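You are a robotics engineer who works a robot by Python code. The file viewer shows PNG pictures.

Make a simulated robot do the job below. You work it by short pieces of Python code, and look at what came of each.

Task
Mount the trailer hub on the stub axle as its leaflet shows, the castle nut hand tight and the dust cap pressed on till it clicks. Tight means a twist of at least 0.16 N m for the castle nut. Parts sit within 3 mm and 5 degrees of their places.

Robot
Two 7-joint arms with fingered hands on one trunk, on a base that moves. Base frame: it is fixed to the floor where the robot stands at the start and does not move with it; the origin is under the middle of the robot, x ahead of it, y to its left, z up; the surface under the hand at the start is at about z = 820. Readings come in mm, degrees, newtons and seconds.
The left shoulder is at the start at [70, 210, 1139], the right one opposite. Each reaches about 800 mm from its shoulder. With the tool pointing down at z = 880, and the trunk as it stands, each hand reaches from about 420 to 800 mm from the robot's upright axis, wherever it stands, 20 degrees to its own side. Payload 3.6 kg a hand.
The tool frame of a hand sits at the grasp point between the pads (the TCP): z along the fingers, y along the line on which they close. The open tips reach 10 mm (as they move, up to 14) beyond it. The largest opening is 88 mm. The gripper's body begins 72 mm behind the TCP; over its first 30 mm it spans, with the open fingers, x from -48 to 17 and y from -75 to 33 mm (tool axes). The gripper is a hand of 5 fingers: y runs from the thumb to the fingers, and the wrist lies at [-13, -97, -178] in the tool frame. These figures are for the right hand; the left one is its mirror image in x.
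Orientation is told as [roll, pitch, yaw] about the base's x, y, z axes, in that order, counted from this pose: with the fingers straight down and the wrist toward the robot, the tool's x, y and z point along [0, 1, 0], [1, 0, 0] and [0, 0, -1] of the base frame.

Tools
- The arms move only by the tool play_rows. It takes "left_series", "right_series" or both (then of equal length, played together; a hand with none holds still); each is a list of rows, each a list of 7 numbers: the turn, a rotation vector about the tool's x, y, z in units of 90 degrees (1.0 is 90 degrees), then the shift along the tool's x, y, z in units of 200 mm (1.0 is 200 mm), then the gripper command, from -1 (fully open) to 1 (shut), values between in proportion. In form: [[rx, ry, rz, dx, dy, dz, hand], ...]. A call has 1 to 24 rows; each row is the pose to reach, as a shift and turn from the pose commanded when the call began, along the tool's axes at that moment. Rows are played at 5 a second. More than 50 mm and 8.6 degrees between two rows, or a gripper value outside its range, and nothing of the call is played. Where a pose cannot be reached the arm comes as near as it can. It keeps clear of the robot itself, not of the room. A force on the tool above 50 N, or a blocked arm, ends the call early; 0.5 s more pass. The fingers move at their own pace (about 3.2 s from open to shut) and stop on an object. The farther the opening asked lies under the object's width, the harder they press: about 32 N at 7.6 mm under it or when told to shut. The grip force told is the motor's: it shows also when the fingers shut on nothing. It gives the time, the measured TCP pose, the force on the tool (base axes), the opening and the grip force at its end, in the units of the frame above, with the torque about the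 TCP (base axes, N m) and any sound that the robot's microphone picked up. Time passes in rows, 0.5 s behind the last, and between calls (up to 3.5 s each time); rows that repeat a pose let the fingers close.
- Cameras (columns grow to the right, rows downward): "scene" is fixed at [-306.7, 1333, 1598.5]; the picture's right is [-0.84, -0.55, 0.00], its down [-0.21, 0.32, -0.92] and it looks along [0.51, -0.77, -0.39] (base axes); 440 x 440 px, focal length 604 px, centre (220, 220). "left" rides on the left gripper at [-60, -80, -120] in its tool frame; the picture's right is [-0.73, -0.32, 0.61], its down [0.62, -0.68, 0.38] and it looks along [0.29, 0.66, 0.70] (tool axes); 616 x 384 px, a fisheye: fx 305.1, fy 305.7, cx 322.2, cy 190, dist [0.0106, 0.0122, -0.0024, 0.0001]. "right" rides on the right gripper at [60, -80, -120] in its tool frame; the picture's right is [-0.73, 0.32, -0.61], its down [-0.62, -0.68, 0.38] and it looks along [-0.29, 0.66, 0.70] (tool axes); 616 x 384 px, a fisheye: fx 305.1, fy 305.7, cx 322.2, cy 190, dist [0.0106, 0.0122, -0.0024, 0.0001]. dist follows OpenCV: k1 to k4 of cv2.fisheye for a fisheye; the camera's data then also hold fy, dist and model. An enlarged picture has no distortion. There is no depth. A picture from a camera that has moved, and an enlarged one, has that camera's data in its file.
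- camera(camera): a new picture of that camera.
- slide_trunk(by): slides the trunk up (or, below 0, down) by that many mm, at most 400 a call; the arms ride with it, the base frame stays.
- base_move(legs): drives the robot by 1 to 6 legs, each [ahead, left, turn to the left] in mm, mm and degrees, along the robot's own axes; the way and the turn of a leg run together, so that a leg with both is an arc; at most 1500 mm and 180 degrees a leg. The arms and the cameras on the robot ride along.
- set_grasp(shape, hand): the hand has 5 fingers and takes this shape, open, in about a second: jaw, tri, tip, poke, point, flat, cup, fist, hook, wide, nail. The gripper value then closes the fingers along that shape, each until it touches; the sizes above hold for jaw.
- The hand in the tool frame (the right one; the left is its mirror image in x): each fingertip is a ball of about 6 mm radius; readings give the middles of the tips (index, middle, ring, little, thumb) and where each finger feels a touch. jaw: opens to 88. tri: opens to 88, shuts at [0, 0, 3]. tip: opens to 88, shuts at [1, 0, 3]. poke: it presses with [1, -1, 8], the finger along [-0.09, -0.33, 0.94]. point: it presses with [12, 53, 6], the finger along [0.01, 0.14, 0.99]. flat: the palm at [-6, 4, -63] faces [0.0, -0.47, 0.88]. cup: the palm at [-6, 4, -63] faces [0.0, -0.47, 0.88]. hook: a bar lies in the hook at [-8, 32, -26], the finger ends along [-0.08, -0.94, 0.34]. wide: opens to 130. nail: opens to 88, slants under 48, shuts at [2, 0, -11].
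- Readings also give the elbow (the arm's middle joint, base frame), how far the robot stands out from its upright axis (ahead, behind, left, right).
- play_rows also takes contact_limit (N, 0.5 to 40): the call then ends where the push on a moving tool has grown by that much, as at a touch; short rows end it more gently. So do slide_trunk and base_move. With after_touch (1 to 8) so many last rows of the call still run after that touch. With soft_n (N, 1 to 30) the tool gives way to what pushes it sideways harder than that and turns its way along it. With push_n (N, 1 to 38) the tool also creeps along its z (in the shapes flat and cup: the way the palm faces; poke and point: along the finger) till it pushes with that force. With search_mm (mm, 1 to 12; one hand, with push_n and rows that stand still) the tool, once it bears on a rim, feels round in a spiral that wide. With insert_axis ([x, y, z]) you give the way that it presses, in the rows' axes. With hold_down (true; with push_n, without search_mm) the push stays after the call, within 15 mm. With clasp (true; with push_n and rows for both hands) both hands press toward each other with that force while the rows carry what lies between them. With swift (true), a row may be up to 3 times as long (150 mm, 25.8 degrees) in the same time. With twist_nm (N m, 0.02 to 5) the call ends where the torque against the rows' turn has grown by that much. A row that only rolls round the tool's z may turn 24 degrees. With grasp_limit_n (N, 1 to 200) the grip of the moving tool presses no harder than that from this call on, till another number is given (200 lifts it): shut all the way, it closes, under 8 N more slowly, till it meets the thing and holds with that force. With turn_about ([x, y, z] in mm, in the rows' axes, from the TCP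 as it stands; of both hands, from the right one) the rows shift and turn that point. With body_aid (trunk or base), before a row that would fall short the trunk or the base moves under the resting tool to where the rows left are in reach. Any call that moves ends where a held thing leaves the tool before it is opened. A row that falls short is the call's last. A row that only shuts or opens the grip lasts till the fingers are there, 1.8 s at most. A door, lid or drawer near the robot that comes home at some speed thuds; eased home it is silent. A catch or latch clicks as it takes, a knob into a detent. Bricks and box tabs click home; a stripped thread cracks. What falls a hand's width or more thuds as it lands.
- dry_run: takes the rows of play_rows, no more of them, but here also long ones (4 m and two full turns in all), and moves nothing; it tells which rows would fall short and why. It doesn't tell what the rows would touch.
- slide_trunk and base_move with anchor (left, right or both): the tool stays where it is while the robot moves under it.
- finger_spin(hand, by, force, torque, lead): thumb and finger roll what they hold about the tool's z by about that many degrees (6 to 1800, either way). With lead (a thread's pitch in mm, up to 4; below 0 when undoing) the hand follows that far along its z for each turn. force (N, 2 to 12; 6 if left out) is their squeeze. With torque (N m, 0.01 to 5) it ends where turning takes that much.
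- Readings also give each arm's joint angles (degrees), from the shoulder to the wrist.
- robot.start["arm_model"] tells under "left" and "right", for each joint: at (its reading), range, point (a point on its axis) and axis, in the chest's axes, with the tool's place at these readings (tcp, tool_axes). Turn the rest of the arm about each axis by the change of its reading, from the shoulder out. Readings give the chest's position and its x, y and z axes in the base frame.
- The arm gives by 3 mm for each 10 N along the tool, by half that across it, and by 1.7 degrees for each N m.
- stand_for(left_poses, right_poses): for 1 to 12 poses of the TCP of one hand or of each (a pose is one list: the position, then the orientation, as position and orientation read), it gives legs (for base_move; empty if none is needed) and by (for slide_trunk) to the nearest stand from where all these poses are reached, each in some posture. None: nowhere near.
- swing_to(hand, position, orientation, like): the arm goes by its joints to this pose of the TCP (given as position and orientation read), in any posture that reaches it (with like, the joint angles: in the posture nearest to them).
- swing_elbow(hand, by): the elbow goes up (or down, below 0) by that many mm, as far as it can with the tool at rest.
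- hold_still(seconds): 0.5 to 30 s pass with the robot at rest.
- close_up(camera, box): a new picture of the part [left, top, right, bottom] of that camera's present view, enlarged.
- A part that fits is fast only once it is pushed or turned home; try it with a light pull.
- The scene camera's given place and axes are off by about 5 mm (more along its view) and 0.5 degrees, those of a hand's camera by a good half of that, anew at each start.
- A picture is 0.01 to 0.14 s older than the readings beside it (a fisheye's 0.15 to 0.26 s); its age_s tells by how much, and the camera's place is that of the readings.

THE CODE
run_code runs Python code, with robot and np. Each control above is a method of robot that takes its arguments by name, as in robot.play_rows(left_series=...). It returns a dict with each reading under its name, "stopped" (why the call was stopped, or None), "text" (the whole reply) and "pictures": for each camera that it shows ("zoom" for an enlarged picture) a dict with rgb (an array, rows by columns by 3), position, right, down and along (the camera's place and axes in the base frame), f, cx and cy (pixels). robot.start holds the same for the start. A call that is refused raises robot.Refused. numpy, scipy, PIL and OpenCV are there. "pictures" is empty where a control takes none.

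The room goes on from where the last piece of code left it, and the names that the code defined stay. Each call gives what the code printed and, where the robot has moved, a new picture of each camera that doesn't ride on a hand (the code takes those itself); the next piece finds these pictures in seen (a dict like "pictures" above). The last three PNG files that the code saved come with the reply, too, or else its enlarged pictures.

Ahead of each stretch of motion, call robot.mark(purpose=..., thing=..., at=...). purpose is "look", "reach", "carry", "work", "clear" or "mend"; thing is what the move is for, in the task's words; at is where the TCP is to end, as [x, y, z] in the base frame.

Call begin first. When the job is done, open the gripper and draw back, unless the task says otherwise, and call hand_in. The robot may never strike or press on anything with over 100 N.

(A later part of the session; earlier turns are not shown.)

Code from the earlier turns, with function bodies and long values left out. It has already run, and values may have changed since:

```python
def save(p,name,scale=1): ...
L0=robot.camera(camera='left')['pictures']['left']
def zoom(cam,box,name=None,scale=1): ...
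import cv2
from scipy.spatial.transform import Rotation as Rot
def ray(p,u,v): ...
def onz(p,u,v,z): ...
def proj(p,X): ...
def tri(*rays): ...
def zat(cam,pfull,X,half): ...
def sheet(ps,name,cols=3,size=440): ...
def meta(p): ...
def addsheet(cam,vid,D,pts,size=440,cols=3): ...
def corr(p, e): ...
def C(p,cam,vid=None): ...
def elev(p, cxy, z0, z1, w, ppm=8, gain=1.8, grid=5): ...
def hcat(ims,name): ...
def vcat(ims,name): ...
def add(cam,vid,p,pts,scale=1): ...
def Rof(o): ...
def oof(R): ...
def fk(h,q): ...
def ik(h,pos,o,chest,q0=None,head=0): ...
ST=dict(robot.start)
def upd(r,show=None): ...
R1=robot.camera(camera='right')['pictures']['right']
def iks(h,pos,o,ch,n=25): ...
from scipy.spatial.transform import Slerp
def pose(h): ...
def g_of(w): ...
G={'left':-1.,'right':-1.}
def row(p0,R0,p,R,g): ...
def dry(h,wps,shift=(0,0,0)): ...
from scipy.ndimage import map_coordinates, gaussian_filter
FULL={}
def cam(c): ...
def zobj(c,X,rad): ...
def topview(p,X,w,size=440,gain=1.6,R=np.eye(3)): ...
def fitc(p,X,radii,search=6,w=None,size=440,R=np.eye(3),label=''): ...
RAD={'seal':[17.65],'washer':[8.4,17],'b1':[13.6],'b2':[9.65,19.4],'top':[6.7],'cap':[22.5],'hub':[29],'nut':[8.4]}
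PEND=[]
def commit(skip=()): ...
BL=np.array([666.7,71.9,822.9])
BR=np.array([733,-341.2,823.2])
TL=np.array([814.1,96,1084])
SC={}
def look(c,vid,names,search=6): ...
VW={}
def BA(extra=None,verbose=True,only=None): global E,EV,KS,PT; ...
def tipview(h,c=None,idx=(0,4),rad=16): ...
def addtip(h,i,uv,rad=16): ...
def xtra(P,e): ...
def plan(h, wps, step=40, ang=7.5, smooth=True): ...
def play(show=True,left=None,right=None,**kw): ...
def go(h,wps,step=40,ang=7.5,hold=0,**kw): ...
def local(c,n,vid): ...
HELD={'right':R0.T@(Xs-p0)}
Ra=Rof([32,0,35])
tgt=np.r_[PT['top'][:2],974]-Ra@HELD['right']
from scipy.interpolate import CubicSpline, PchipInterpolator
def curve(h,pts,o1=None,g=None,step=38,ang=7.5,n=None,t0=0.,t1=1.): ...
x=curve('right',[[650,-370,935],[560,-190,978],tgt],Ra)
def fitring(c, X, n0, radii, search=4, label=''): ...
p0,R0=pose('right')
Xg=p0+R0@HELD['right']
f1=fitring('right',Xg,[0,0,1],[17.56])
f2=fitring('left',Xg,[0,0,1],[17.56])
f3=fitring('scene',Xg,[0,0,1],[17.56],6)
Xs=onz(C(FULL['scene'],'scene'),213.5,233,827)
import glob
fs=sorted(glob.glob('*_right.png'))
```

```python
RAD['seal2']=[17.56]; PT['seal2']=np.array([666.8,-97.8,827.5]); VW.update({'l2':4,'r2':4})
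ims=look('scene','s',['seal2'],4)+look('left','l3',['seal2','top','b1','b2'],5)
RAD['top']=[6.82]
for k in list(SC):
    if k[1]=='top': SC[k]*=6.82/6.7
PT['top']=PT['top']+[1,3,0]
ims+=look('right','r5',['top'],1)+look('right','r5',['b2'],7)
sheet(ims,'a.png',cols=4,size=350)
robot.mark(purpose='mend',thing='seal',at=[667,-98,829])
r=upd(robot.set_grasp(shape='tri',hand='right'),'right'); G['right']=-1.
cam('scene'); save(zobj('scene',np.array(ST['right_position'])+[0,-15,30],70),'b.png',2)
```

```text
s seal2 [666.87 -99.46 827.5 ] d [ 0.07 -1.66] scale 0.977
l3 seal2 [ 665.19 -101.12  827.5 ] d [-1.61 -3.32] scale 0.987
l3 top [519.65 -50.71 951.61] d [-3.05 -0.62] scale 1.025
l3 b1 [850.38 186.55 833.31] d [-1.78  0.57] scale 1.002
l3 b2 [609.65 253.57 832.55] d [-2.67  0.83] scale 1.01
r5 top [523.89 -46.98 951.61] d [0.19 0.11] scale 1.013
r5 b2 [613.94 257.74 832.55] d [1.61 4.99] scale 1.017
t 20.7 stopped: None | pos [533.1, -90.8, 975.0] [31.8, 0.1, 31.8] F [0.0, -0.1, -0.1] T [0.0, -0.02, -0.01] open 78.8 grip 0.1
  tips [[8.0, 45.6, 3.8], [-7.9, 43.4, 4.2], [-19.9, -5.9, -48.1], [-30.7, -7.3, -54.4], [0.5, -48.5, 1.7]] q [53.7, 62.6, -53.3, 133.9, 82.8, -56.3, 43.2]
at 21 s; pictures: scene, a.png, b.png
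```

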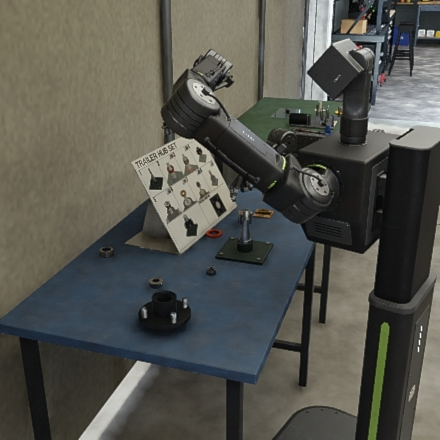

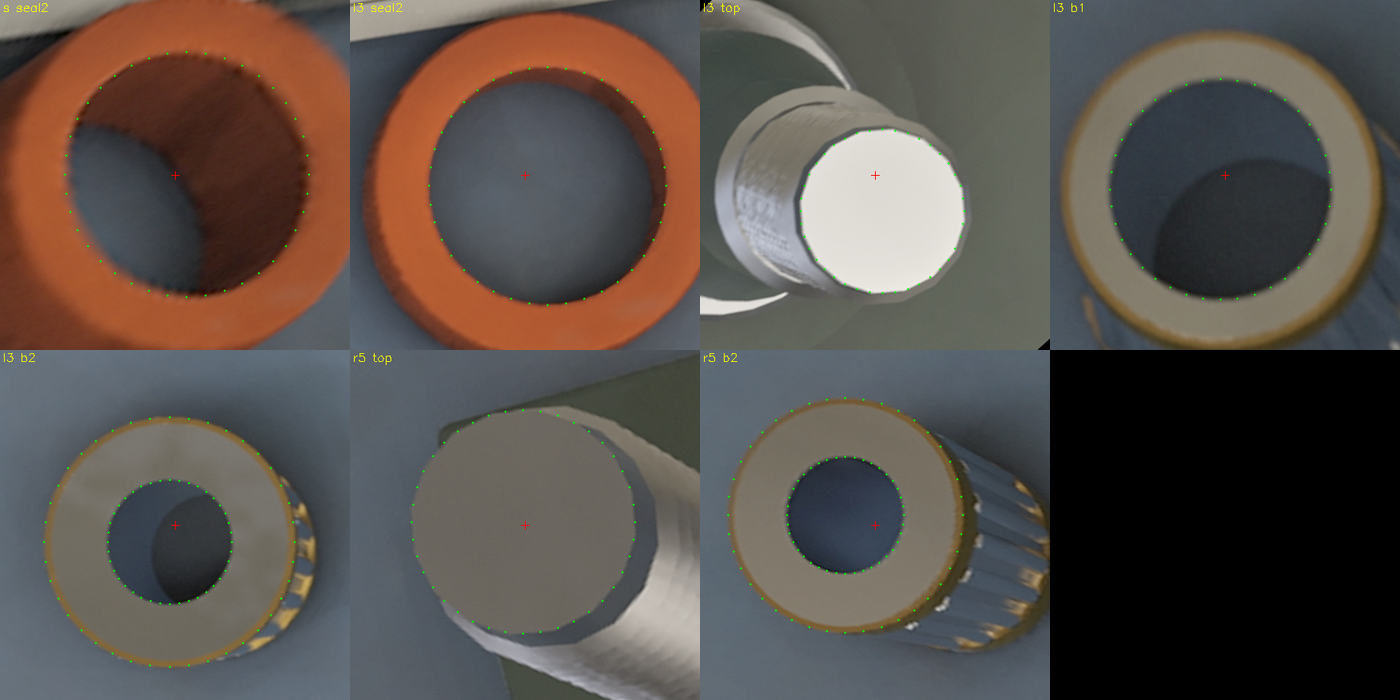

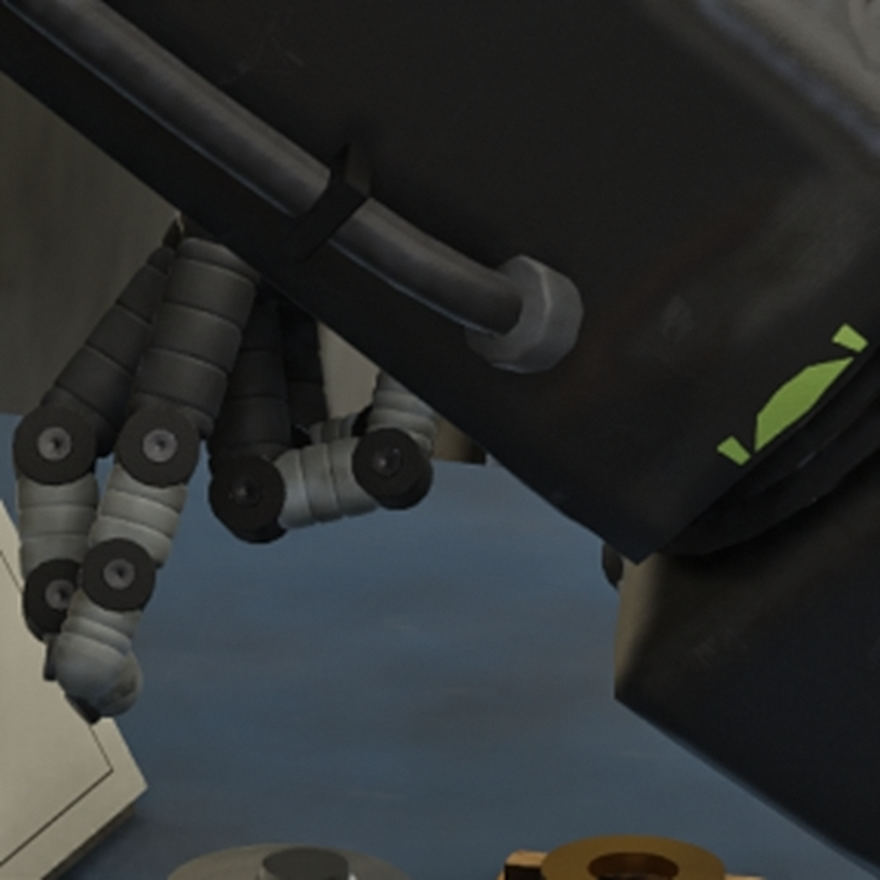

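```python
commit()
class DD(dict):
    def get(s,k,d=None): return dict.get(s,k,3.5)
VW=DD(); BA(xtra,only=['seal2','top','b1','b2','hub','nut','washer','cap'])
nl=np.cross(BR-BL,TL-BL); nl/=np.linalg.norm(nl); nl*=-np.sign(nl[0])
HP=[((-40,30,-42),8),((-40,15,-68),10),((-13,-60,-130),45),((-13,-97,-178),65),((60,-80,-120),25),((-8,38,3),7),((0,-38,3),7),((-10,45,-30),8)]
def lclear(h,p,R):
    m=np.array([1 if h=='right' else -1,1,1]); return [round(float((p+R@(np.array(x)*m)-BL)@nl-r_)) for x,r_ in HP]
chn=np.array(ST['chest position'])
for o in ([0,0,90],[0,0,100],[-3,0,95],[-3,0,100]):
    p=np.r_[PT['seal2'][:2],829]; print(o,lclear('right',p,Rof(o)),ik('right',p,o,chn,ST['right_joint angles']))
dry('right',[[590,-110,965,15,0,65],[660,-100,890,-2,0,97],[667,-100,829,-2,0,97],[660,-100,890,-2,0,97],[600,-80,975,-2,0,70],[523,-48,975,-2,0,50],[523,-48,895,-2,0,50]])
```

```text
scene [-0.6  0.4  0.1] [-0.1  -0.22 -0.13] +- [2.8 3.1 4.8] [0.1  0.09 0.19]
left [-2.1  2.5 -4.5] [-0.02 -0.1   0.  ] +- [0.5 0.6 0.8] [0.16 0.15 0.14]
right [ 2.9 -1.7  3.2] [ 0.02 -0.05 -0.05] +- [0.5 0.6 0.8] [0.17 0.15 0.15]
nut [529.3 117.3 829.4] [1.2 1.2 1.4] -0.0
top [522.3 -49.5 952.5] [0.8 0.8 1.1] -0.001
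washer [ 622.3 -334.2  834.7] [1.  0.9 1.3] 0.001
b1 [852.6 186.7 834.2] [1.7 1.4 1.8] 0.0
b2 [612.4 253.4 833.3] [1.4 1.4 1.5] 0.006
cap [ 641.2 -243.4  856.7] [1.  0.9 1.3] 0.0
hub [480.5 381.7 889.3] [1.5 1.7 1.5] -0.0
seal2 [ 667.6 -100.   827.7] [1.3 1.2 1.5] -0.018
worst [('s', 'top', 0.57), ('l0', 'seal', 0.56), ('l0', 'top', 0.5), ('s', 'nut', 0.47), ('r0', 'nut', 0.35)] cost 20.1
[0, 0, 90] [0, 13, 42, 51, 123, 5, 23, 18] (array([ 72.,  39., -87.,  85., 107., -56., -56.]), 0.0, array([ 461., -383., 1062.]))
[0, 0, 100] [4, 15, 33, 37, 111, 11, 17, 25] (array([ 75.,  37., -91.,  79., 115., -61., -69.]), 0.0, array([ 472., -370., 1071.]))
[-3, 0, 95] [5, 18, 44, 52, 121, 8, 20, 23] (array([ 71.,  39., -86.,  85., 107., -57., -62.]), 0.0, array([ 461., -383., 1061.]))
[-3, 0, 100] [7, 19, 39, 45, 115, 11, 17, 26] (array([ 73.,  38., -89.,  82., 112., -58., -68.]), 0.0, array([ 467., -377., 1067.]))
every row is in reach
right fingertips at the last pose, as now bent (base frame): [[549.0, -7.0, 890.0], [561.0, -16.0, 891.0], [533.0, -65.0, 941.0], [541.0, -73.0, 947.0], [491.0, -87.0, 893.0]]
at 21 s; pictures: scene
```

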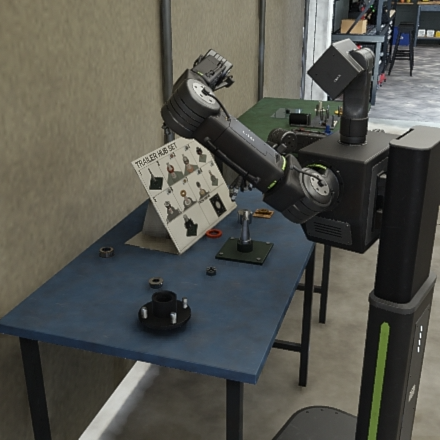

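```python
robot.mark(purpose='mend',thing='seal',at=[667,-100,829])
Rs=Rof([-1,0,103]); x=curve('right',[[605,-105,960],[666,-99,858]],Rs,g=g_of(66),step=30,t1=.85)
r=play(right=x+[x[-1]]*2)
save(cam('right'),'b.png',2); cam('scene')
sheet(look('right','r6',['seal2'],5)+[zobj('scene',PT['seal2']+[0,0,40],70)],'a.png',cols=2,size=600)
p0,R0=pose('right'); commit(); X=local('right','seal2','r6'); print(X,R0.T@(X-p0))
```

```text
t 25.5 stopped: None | pos [666.2, -98.9, 855.6] [-1.0, 0.1, 103.1] F [-0.2, 0.4, 0.4] T [0.01, 0.01, 0.02] open 65.5 grip 0.1
  tips [[7.6, 38.5, 2.4], [-7.1, 39.4, 3.3], [-21.4, -5.7, -46.8], [-30.5, -6.3, -52.6], [0.3, -39.7, 2.5]] q [70.1, 36.3, -77.9, 82.2, 107.0, -69.4, -66.3]
   {'left_mean force': [-0.02, -0.12, 0.03], 'right_mean force': [-0.05, 0.21, 0.0], "right joints allow a turn about the tool's z of": [210.0, -40.0]}
r6 seal2 [666.84 -98.92 827.69] d [-0.79  1.04] scale 0.997
[ 666.17938118 -100.28984465  830.00854041] [ 0.78171428 -1.30433445 25.58402884]
at 25 s; pictures: scene, b.png, a.png
```

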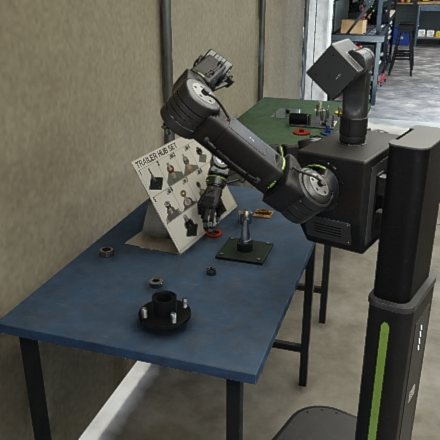

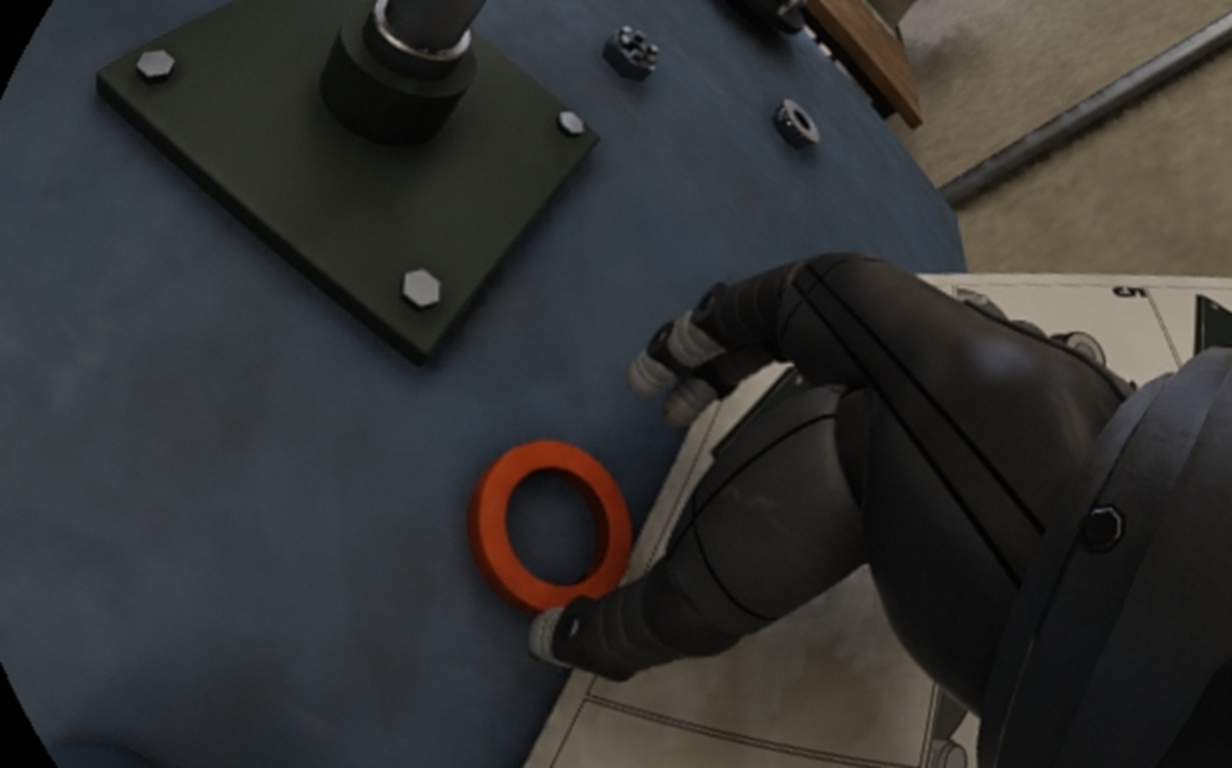

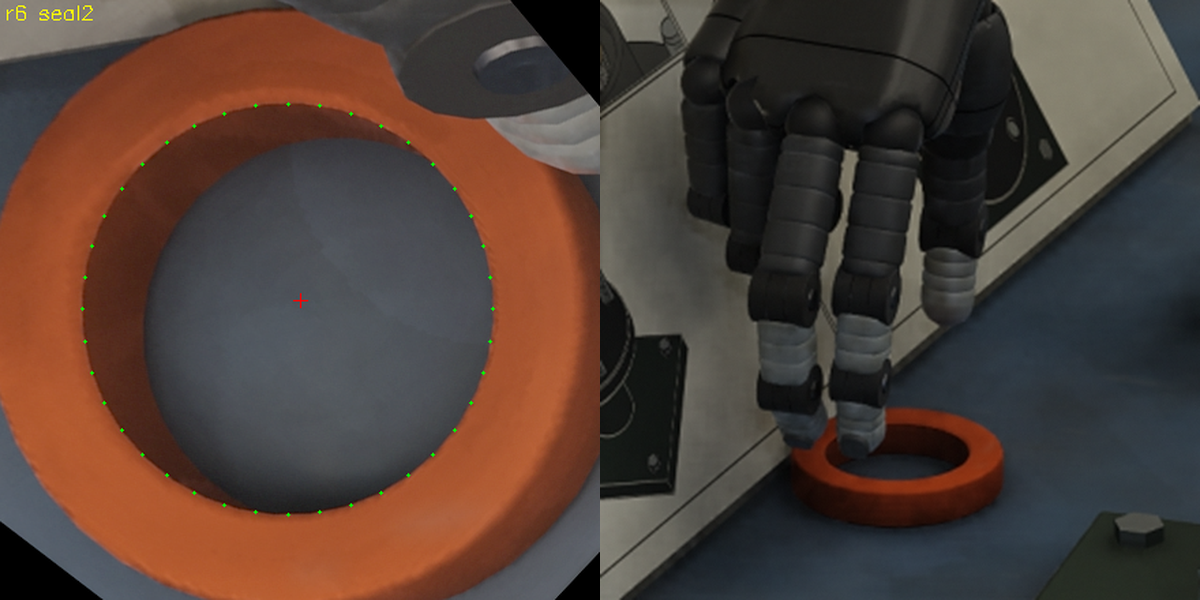

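```python
HIST={}
tgt=np.array([666.5,-99.2,826.5])
r=go('right',[(tgt+[0,0,7],Rs,None,5),(tgt,Rs,None,1.5)],contact_limit=3,hold=1)
cam('right'); HIST['pre']=zoom('right',[240,190,370,320]); print(ST.get('right_touch'))
cam('scene'); sheet([HIST['pre'],zobj('scene',PT['seal2']+[0,0,25],55)],'a.png',cols=2,size=616)
```

```text
t 28.3 stopped: stopped in row 11 (right hand): the force on the tool changed by as much as was asked; the commanded pose now lies on the row's line, as far along as the tool got | pos [666.0, -100.1, 830.0] [-1.1, -0.1, 103.0] F [0.6, -1.0, 1.2] T [0.03, -0.01, 0.02] open 65.9 grip 0.1
  tips [[7.6, 38.5, 2.4], [-7.1, 38.7, 4.0], [-21.4, -5.7, -46.8], [-30.5, -6.3, -52.6], [0.3, -39.7, 2.5]] q [67.3, 35.6, -78.0, 80.1, 105.9, -67.9, -68.8]
   {'right_touch': [None, [-6.1, 38.8, 9.4], None, None, None], "right joints allow a turn about the tool's z of": [210.0, -50.0], 'stopped in row 11 (right hand)': "the force on the tool changed by as much as was asked; the commanded pose now lies on the row's line, as far along as the tool got"}
[None, [-6.1, 38.8, 9.4], None, None, None]
at 28 s; pictures: scene, a.png
```

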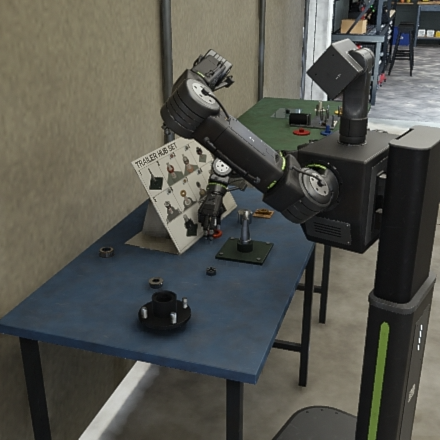

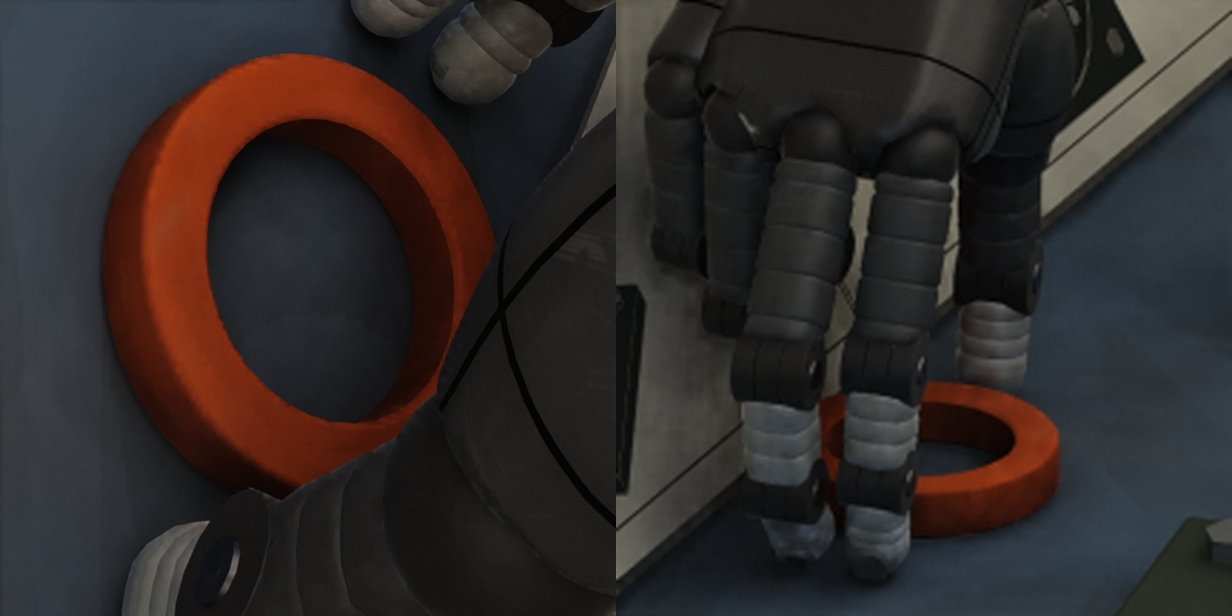

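```python
p0,R0=pose('right'); Rs=Rof([-2,-1,103])
x=[(p0,Rs,G['right'])]*3+[(p0,Rs,1.)]*5
r=play(right=x,push_n=4,grasp_limit_n=6)
cam('right'); HIST['closed']=zoom('right',[240,190,370,320])
cam('scene'); sheet([HIST['closed'],zobj('scene',PT['seal2']+[0,0,25],55)],'a.png',cols=2,size=616)
```

```text
t 31.5 stopped: None | pos [666.3, -100.5, 829.9] [-1.9, -0.7, 103.1] F [-0.4, -0.9, 2.0] T [-0.12, -0.02, 0.01] open 44.2 grip 5.6
  tips [[7.9, 24.9, 2.6], [-7.4, 25.7, 2.0], [-21.3, -6.0, -52.7], [-30.9, -5.4, -57.9], [-1.3, -32.8, 2.8]] q [66.8, 36.1, -77.4, 80.6, 106.0, -67.2, -69.6]
   {'left_mean force': [-0.02, -0.01, 0.06], 'right_mean force': [-0.03, -0.28, 4.08], 'right_touch': [[6.4, 20.8, 3.0], [-6.1, 21.1, 2.7], None, None, [1.1, -30.6, 4.6]], "right joints allow a turn about the tool's z of": [210.0, -50.0]}
at 32 s; pictures: scene, a.png
```

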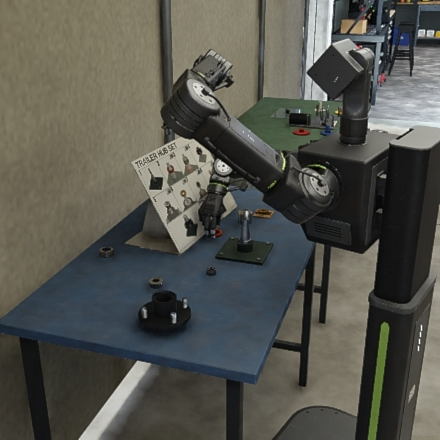

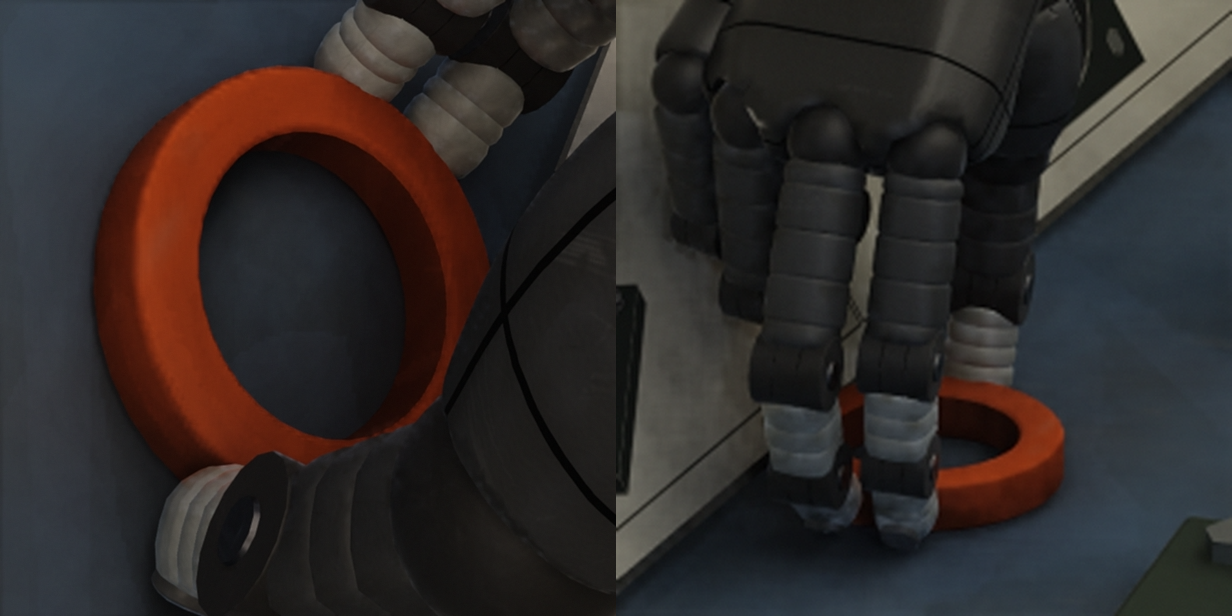

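```python
def inhand(h,guess_t,radii,n_t=None,search=3):
    cam(h); p0,R0=pose(h); X,n,im=fitring(h,p0+R0@guess_t,[0,0,1] if n_t is None else R0@n_t,radii,search)
    t=R0.T@(X-p0); nt=R0.T@n; print('   in tool',t.round(2),'normal',nt.round(3),'t',ST['clock']); return t,nt,im
h0=inhand('right',np.array([.5,-3,1.]),[17.5])
p0,R0=pose('right')
robot.mark(purpose='carry',thing='seal',at=[523,-48,895])
r=go('right',[(p0+[-3,0,15],None,None,7)],hold=1)
h1=inhand('right',h0[0],[17.5]); HIST['lift']=zoom('right',[240,190,370,320])
sheet([h0[2],h1[2],HIST['closed'],HIST['lift']],'a.png',cols=2,size=616)
```

```text
right centre [666.01 -99.6  827.24] tilt x,y deg [-0.1 -0.3]
   in tool [0.17 0.91 2.67] normal [-0.031  0.008 -0.999] t 31.5
t 32.6 stopped: None | pos [662.8, -99.7, 844.5] [-1.9, -0.8, 103.1] F [0.3, 0.2, 0.9] T [0.0, -0.01, -0.02] open 43.9 grip 6.1
  tips [[7.9, 24.9, 2.6], [-7.4, 25.7, 2.0], [-21.5, -5.4, -54.0], [-31.5, -4.5, -59.2], [0.4, -33.1, 2.4]] q [67.6, 37.0, -76.8, 82.8, 106.2, -67.9, -67.8]
   {'right_touch': [[7.7, 20.8, 2.9], [-6.2, 21.4, 3.2], None, None, [0.6, -27.6, 1.8]], "right joints allow a turn about the tool's z of": [210.0, -50.0]}
 right centre [664.74 -98.75 840.57] tilt x,y deg [-0.3 -0.7]
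   in tool [-1.98  0.43  4.  ] normal [-0.026  0.004 -1.   ] t 32.6
at 33 s; pictures: scene, a.png
```

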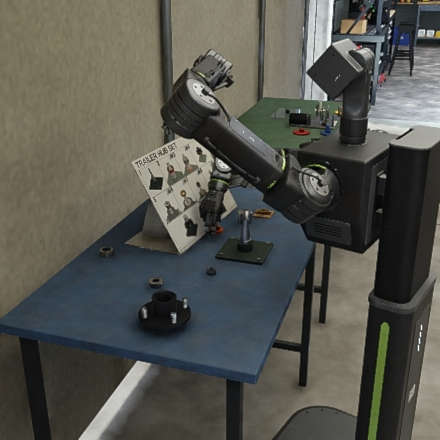

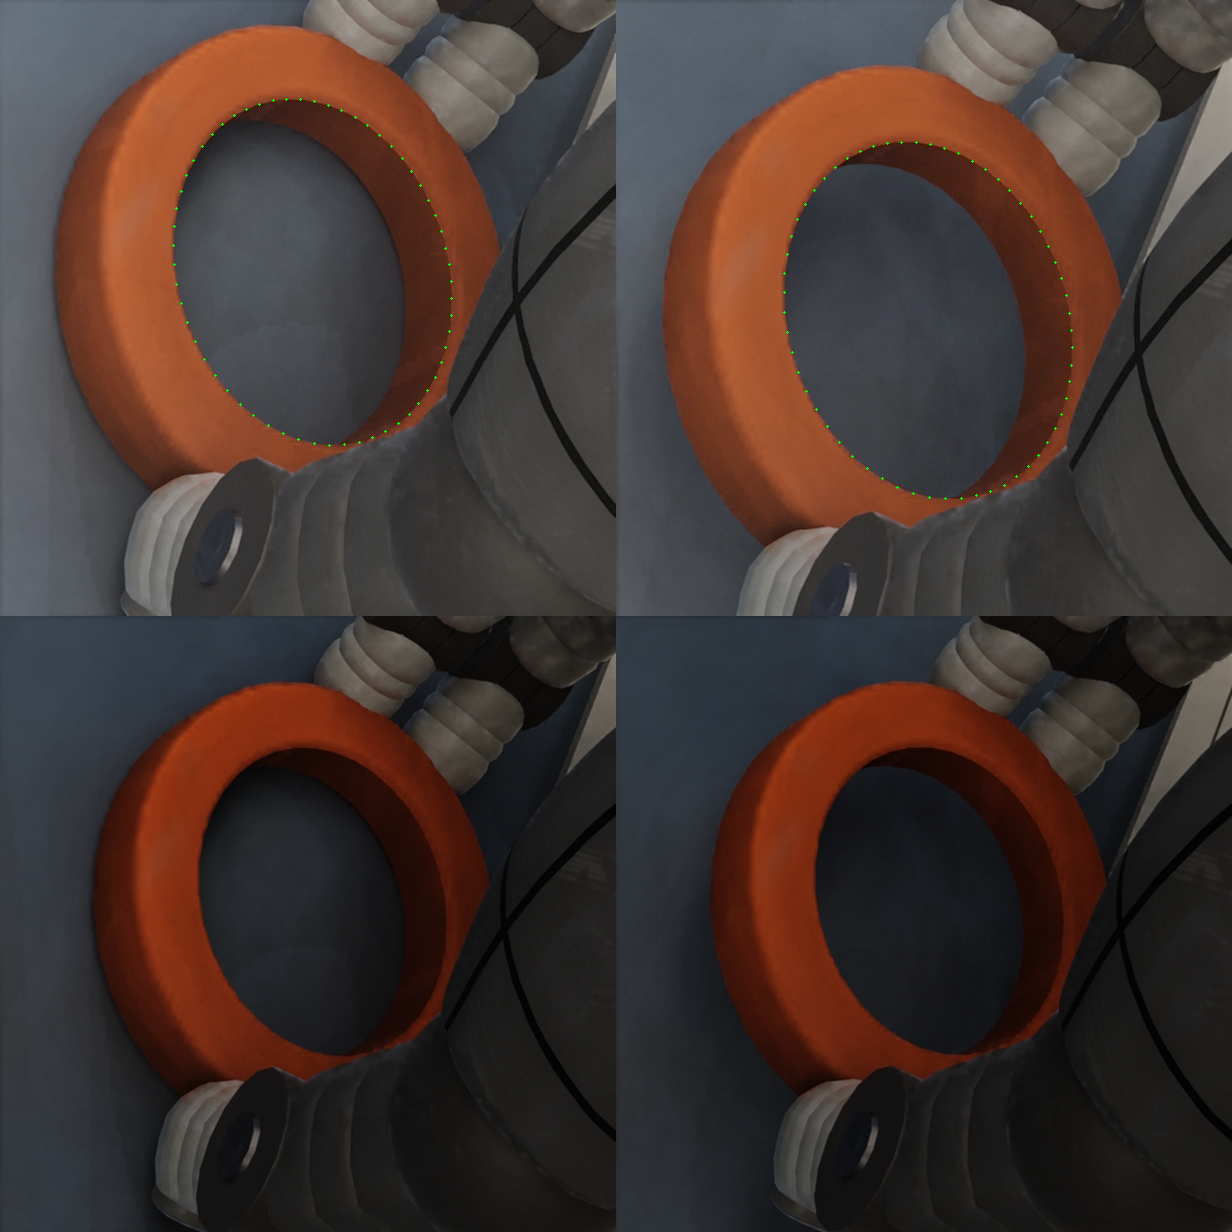

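```python
MOUNT={}
for h,p in (('left',L0),('right',R1)):
    q=corr(p,np.zeros(6)); M=np.stack([q['right'],q['down'],q['along']],1)
    Rt=Rof([0,0,.1]) if h=='left' else Rof([0,.1,-.2]); MOUNT[h]=(np.array([-60 if h=='left' else 60,-80,-120.]),Rt.T@M)
print(MOUNT)
def tp(h):
    q=corr(FULL[h],np.zeros(6)); M=np.stack([q['right'],q['down'],q['along']],1); R=M@MOUNT[h][1].T; return q['position']-R@MOUNT[h][0],R
print(tp('right')[0],oof(tp('right')[1]),ST['right_position'],ST['right_orientation'])
Ra=Rof([-1.9,-.7,85]); tgt=np.array([523.9,-47,972])-Ra@[0.3,-2,0]
dry('right',[[640,-95,920,-1.9,-.7,97],[585,-75,968,-1.9,-.7,90],list(tgt)+[-1.9,-.7,85],list(tgt-[0,0,80])+[-1.9,-.7,85]])
x=curve('right',[[645,-96,915],[590,-76,968],tgt],Ra,step=20)
r=play(right=x+[x[-1]]*2)
save(cam('right'),'b.png',2); cam('scene'); cam('left')
sheet([HIST['lift'],zoom('right',[240,190,370,320]),zobj('scene',PT['top']+[0,0,30],60),zobj('right',PT['top'],25)],'a.png',cols=2,size=616)
```

```text
{'left': (array([ -60.,  -80., -120.]), array([[-0.72676825,  0.62182704,  0.29178596],
       [-0.32044158, -0.68267569,  0.65671234],
       [ 0.60755667,  0.38377732,  0.69540625]])), 'right': (array([  60.,  -80., -120.]), array([[-0.72561153, -0.62508928, -0.28766527],
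       [ 0.32308701, -0.67860416,  0.65962958],
       [-0.60753822,  0.38569392,  0.69436123]]))}
[664.45710246 -99.21280378 841.93450814] [ -1.92641075  -0.8149225  103.01893342] [662.8, -99.7, 844.5] [-1.9, -0.8, 103.1]
every row is in reach
right fingertips at the last pose, as now bent (base frame): [[520.0, -20.0, 888.0], [535.0, -21.0, 889.0], [544.0, -53.0, 947.0], [554.0, -54.0, 951.0], [522.0, -78.0, 888.0]]
t 35.8 stopped: None | pos [523.9, -46.8, 970.1] [-2.1, -0.7, 84.9] F [0.8, -0.2, 0.9] T [0.02, 0.01, -0.01] open 43.1 grip 6.0
  tips [[6.8, 24.9, 3.9], [-7.4, 25.7, 2.0], [-21.3, -3.9, -55.1], [-31.5, -4.5, -59.2], [-0.5, -31.9, 2.3]] q [80.2, 48.5, -77.3, 129.3, 90.1, -60.5, -6.5]
   {'left_mean force': [-0.31, 0.43, -0.16], 'right_mean force': [-0.29, 0.15, -0.06], 'right_touch': [[5.6, 21.1, 3.0], [-5.9, 21.2, 3.1], None, None, [0.5, -27.9, 2.4]], "right joints allow a turn about the tool's z of": [190.0, -150.0]}
at 36 s; pictures: scene, b.png, a.png
```

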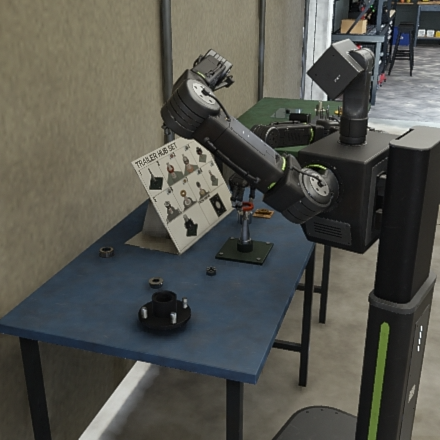

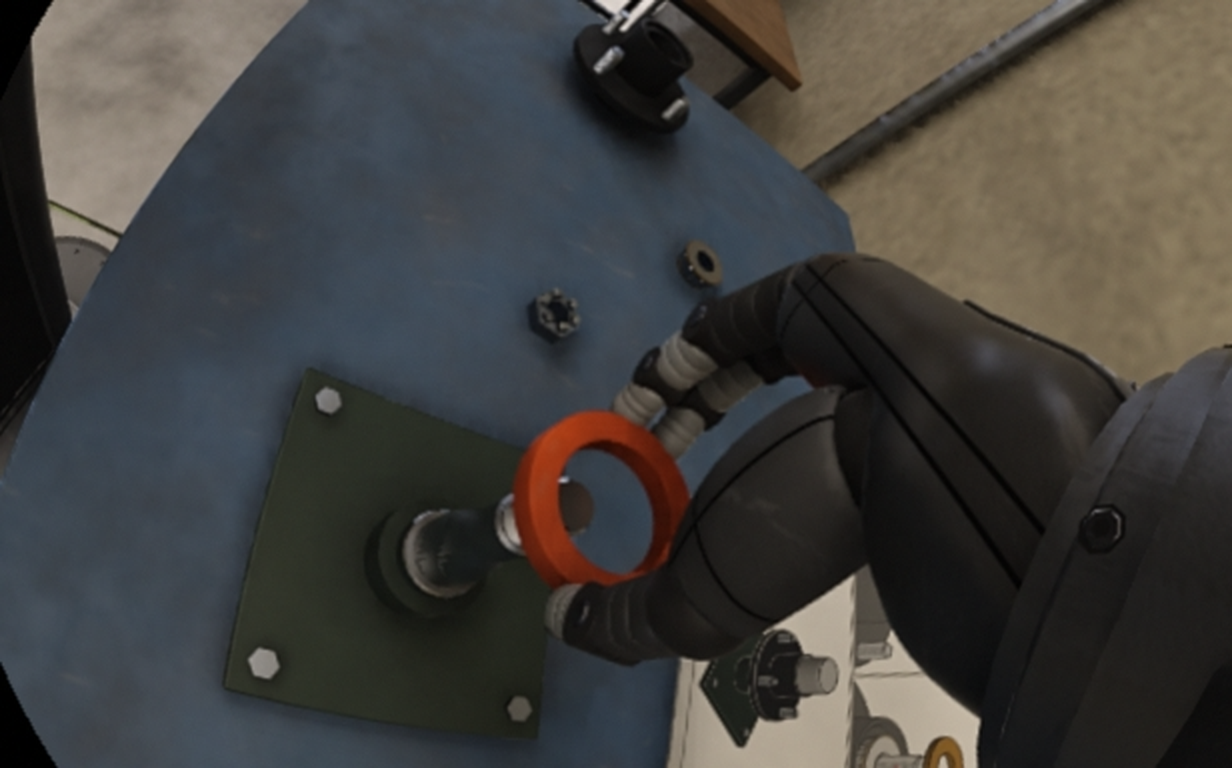

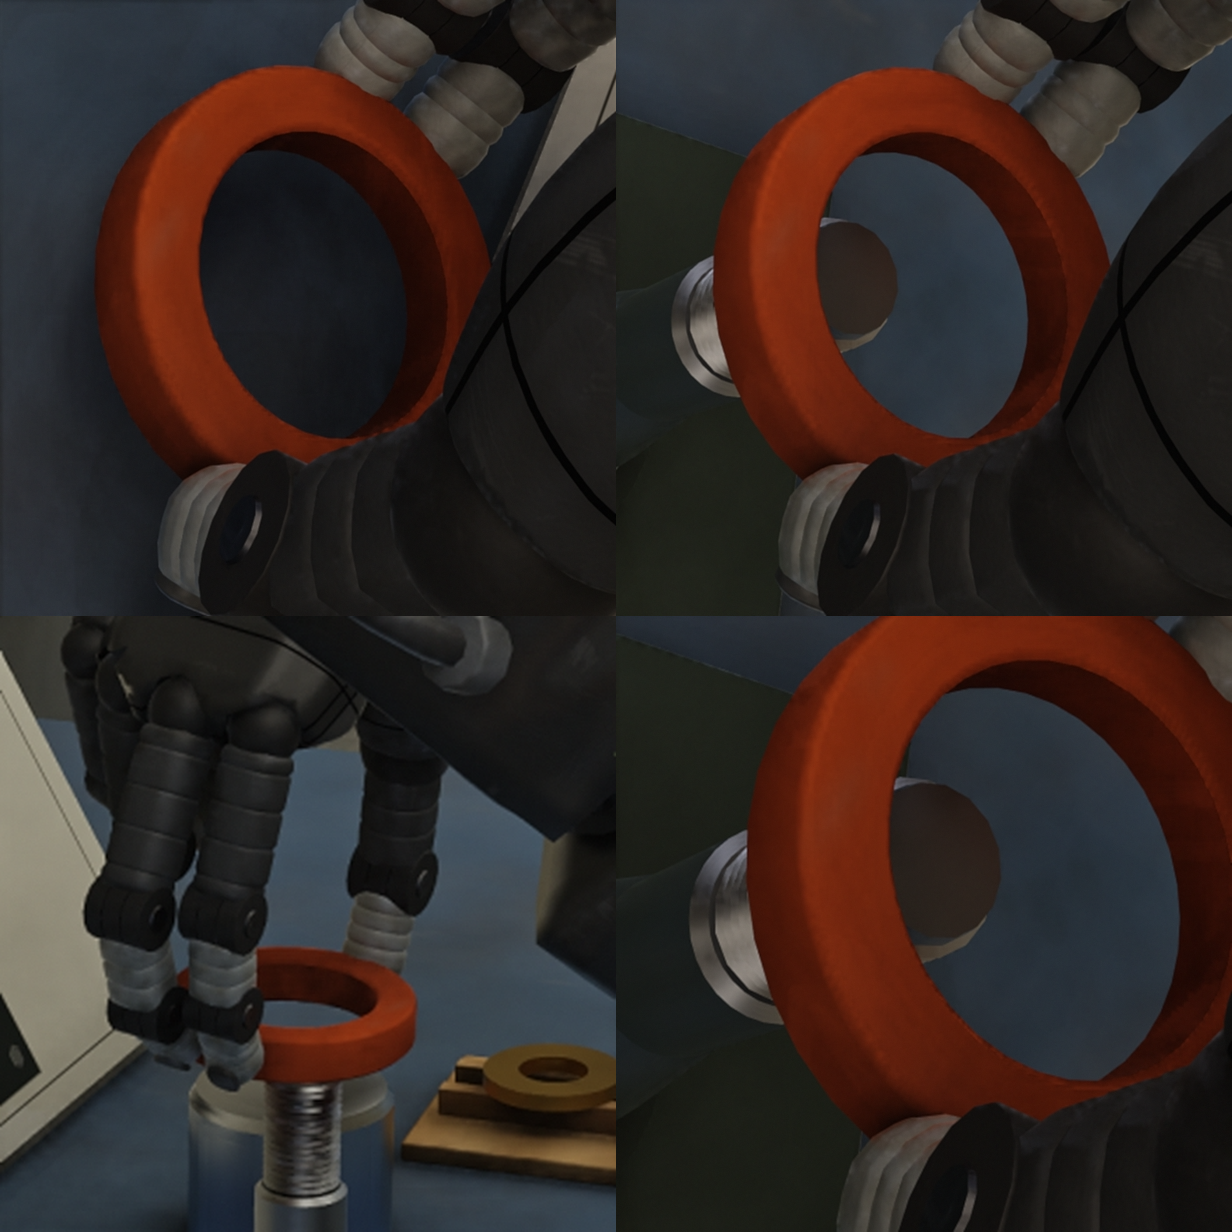

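```python
def cray(c,X,radii,search=4,label=''):
    p=C(zobj(c,X,max(radii)+search+8),c); Xn,s,im=fitc(p,X,radii,search,label=c+' '+label,w=max(radii)+search+6); d=Xn-p['position']; print(c,label,Xn.round(2),round(s,3)); return (p['position'],d/np.linalg.norm(d)),Xn,im
TOP=PT['top'].copy(); ims=[]; rays=[]
for c in ('right','left','scene'):
    rr,Xn,im=cray(c,np.array([523.9,-47,969.5]),[17.4],6,'seal'); ims.append(im); sh=np.zeros(3)
    if c!='scene':
        rt,Xt,im=cray(c,TOP,[6.82],5,'top'); ims.append(im); sh=TOP-Xt
    rays.append((rr[0]+sh,rr[1]))
X,e=tri(*rays); print(X-TOP,e,tri(rays[0],rays[2])[0]-TOP,tri(rays[1],rays[2])[0]-TOP)
ims.append(np.array(elev(C(zobj('scene',TOP,40),'scene'),TOP[:2],920,985,32.5).resize((440,440))))
sheet(ims,'a.png')
```

```text
right seal [524.22 -48.51 969.5 ] 0.992
right top [520.93 -45.73 952.5 ] 1.009
left seal [522.04 -52.96 969.5 ] 0.984
left top [517.43 -43.91 952.5 ] 0.892
scene seal [522.12 -44.81 969.5 ] 0.984
[ 4.38904603 -5.18555278 15.17820604] [3.1181058786523117, 4.168710157924253, 2.5303619179832038] [ 4.12806924 -1.57248313 14.43884552] [ 5.85263119 -9.05559307 11.56690402]
at 36 s; pictures: a.png
```

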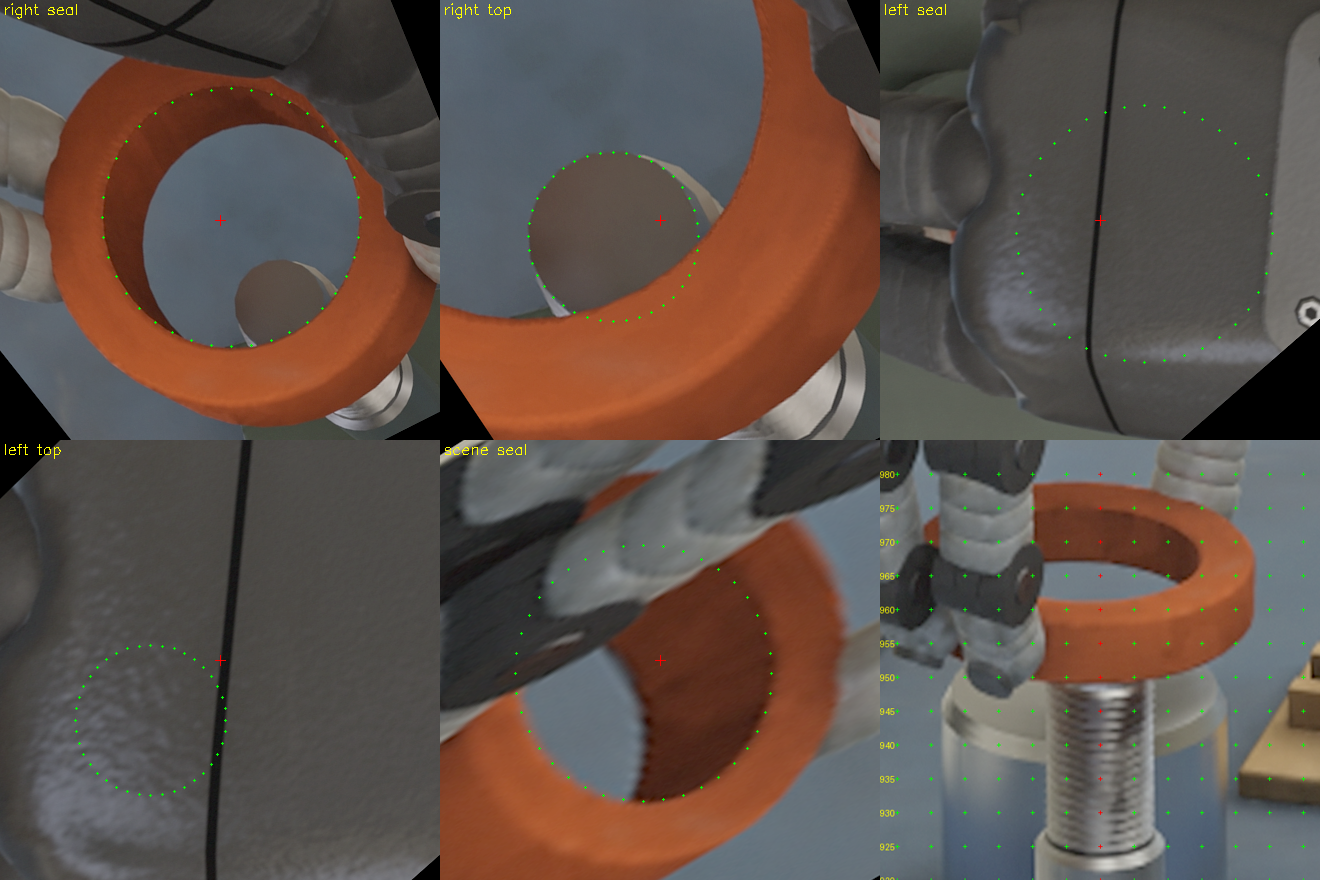

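```python
p0,R0=pose('right'); t=p0+[-4.2,1.7,0]
robot.mark(purpose='carry',thing='seal',at=[float(t[0]),float(t[1]),896])
r=go('right',[(t+[0,0,-8],None,None,5),(np.r_[t[:2],900],None,None,5)],contact_limit=3,hold=1)
def relfit(c,zg,radii,search=4,ref=None,refr=[6.82]):
    cam(c); cam('scene'); ref=TOP if ref is None else ref
    rr,Xn,i1=cray(c,np.r_[ST[c+'_position'][:2],zg],radii,search,'part'); rt,Xt,i2=cray(c,ref,refr,6,'ref'); rs,_,i3=cray('scene',np.r_[TOP[:2],zg],radii,search+2,'part')
    X,e=tri((rr[0]+ref-Xt,rr[1]),rs); print('offset',(X-TOP)[:2].round(2),'z',X[2].round(1),np.round(e,2))
    i4=np.array(elev(C(zobj('scene',np.r_[TOP[:2],zg+15],60),'scene'),TOP[:2],int(zg)-45,int(zg)+75,60,ppm=6))
    sheet([i1,i2,i3,i4],'a.png',cols=2,size=620); return X
X=relfit('right',897,[17.4]); save(FULL['right'],'b.png',2)
```

```text
t 39.3 stopped: None | pos [520.2, -44.7, 901.5] [-2.1, -0.8, 84.8] F [0.0, -0.8, -0.6] T [-0.02, 0.03, 0.01] open 43.5 grip 5.7
  tips [[6.8, 24.9, 3.9], [-7.4, 25.7, 2.0], [-21.3, -3.9, -55.1], [-31.5, -4.5, -59.2], [-0.1, -33.2, 2.3]] q [71.9, 48.3, -82.4, 128.8, 79.2, -55.0, -7.4]
   {'right_touch': [[6.0, 21.3, 2.7], [-6.5, 21.5, 3.4], None, None, [-0.2, -28.1, 2.7]], "right joints allow a turn about the tool's z of": [160.0, -170.0]}
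right part [521.26 -41.71 897.  ] 1.028
right ref [519.41 -53.44 952.5 ] 0.981
scene part [522.49 -50.73 897.  ] 0.975
offset [-3.38  7.53] z 902.3 [1.86 1.86]
at 39 s; pictures: scene, a.png, b.png
```

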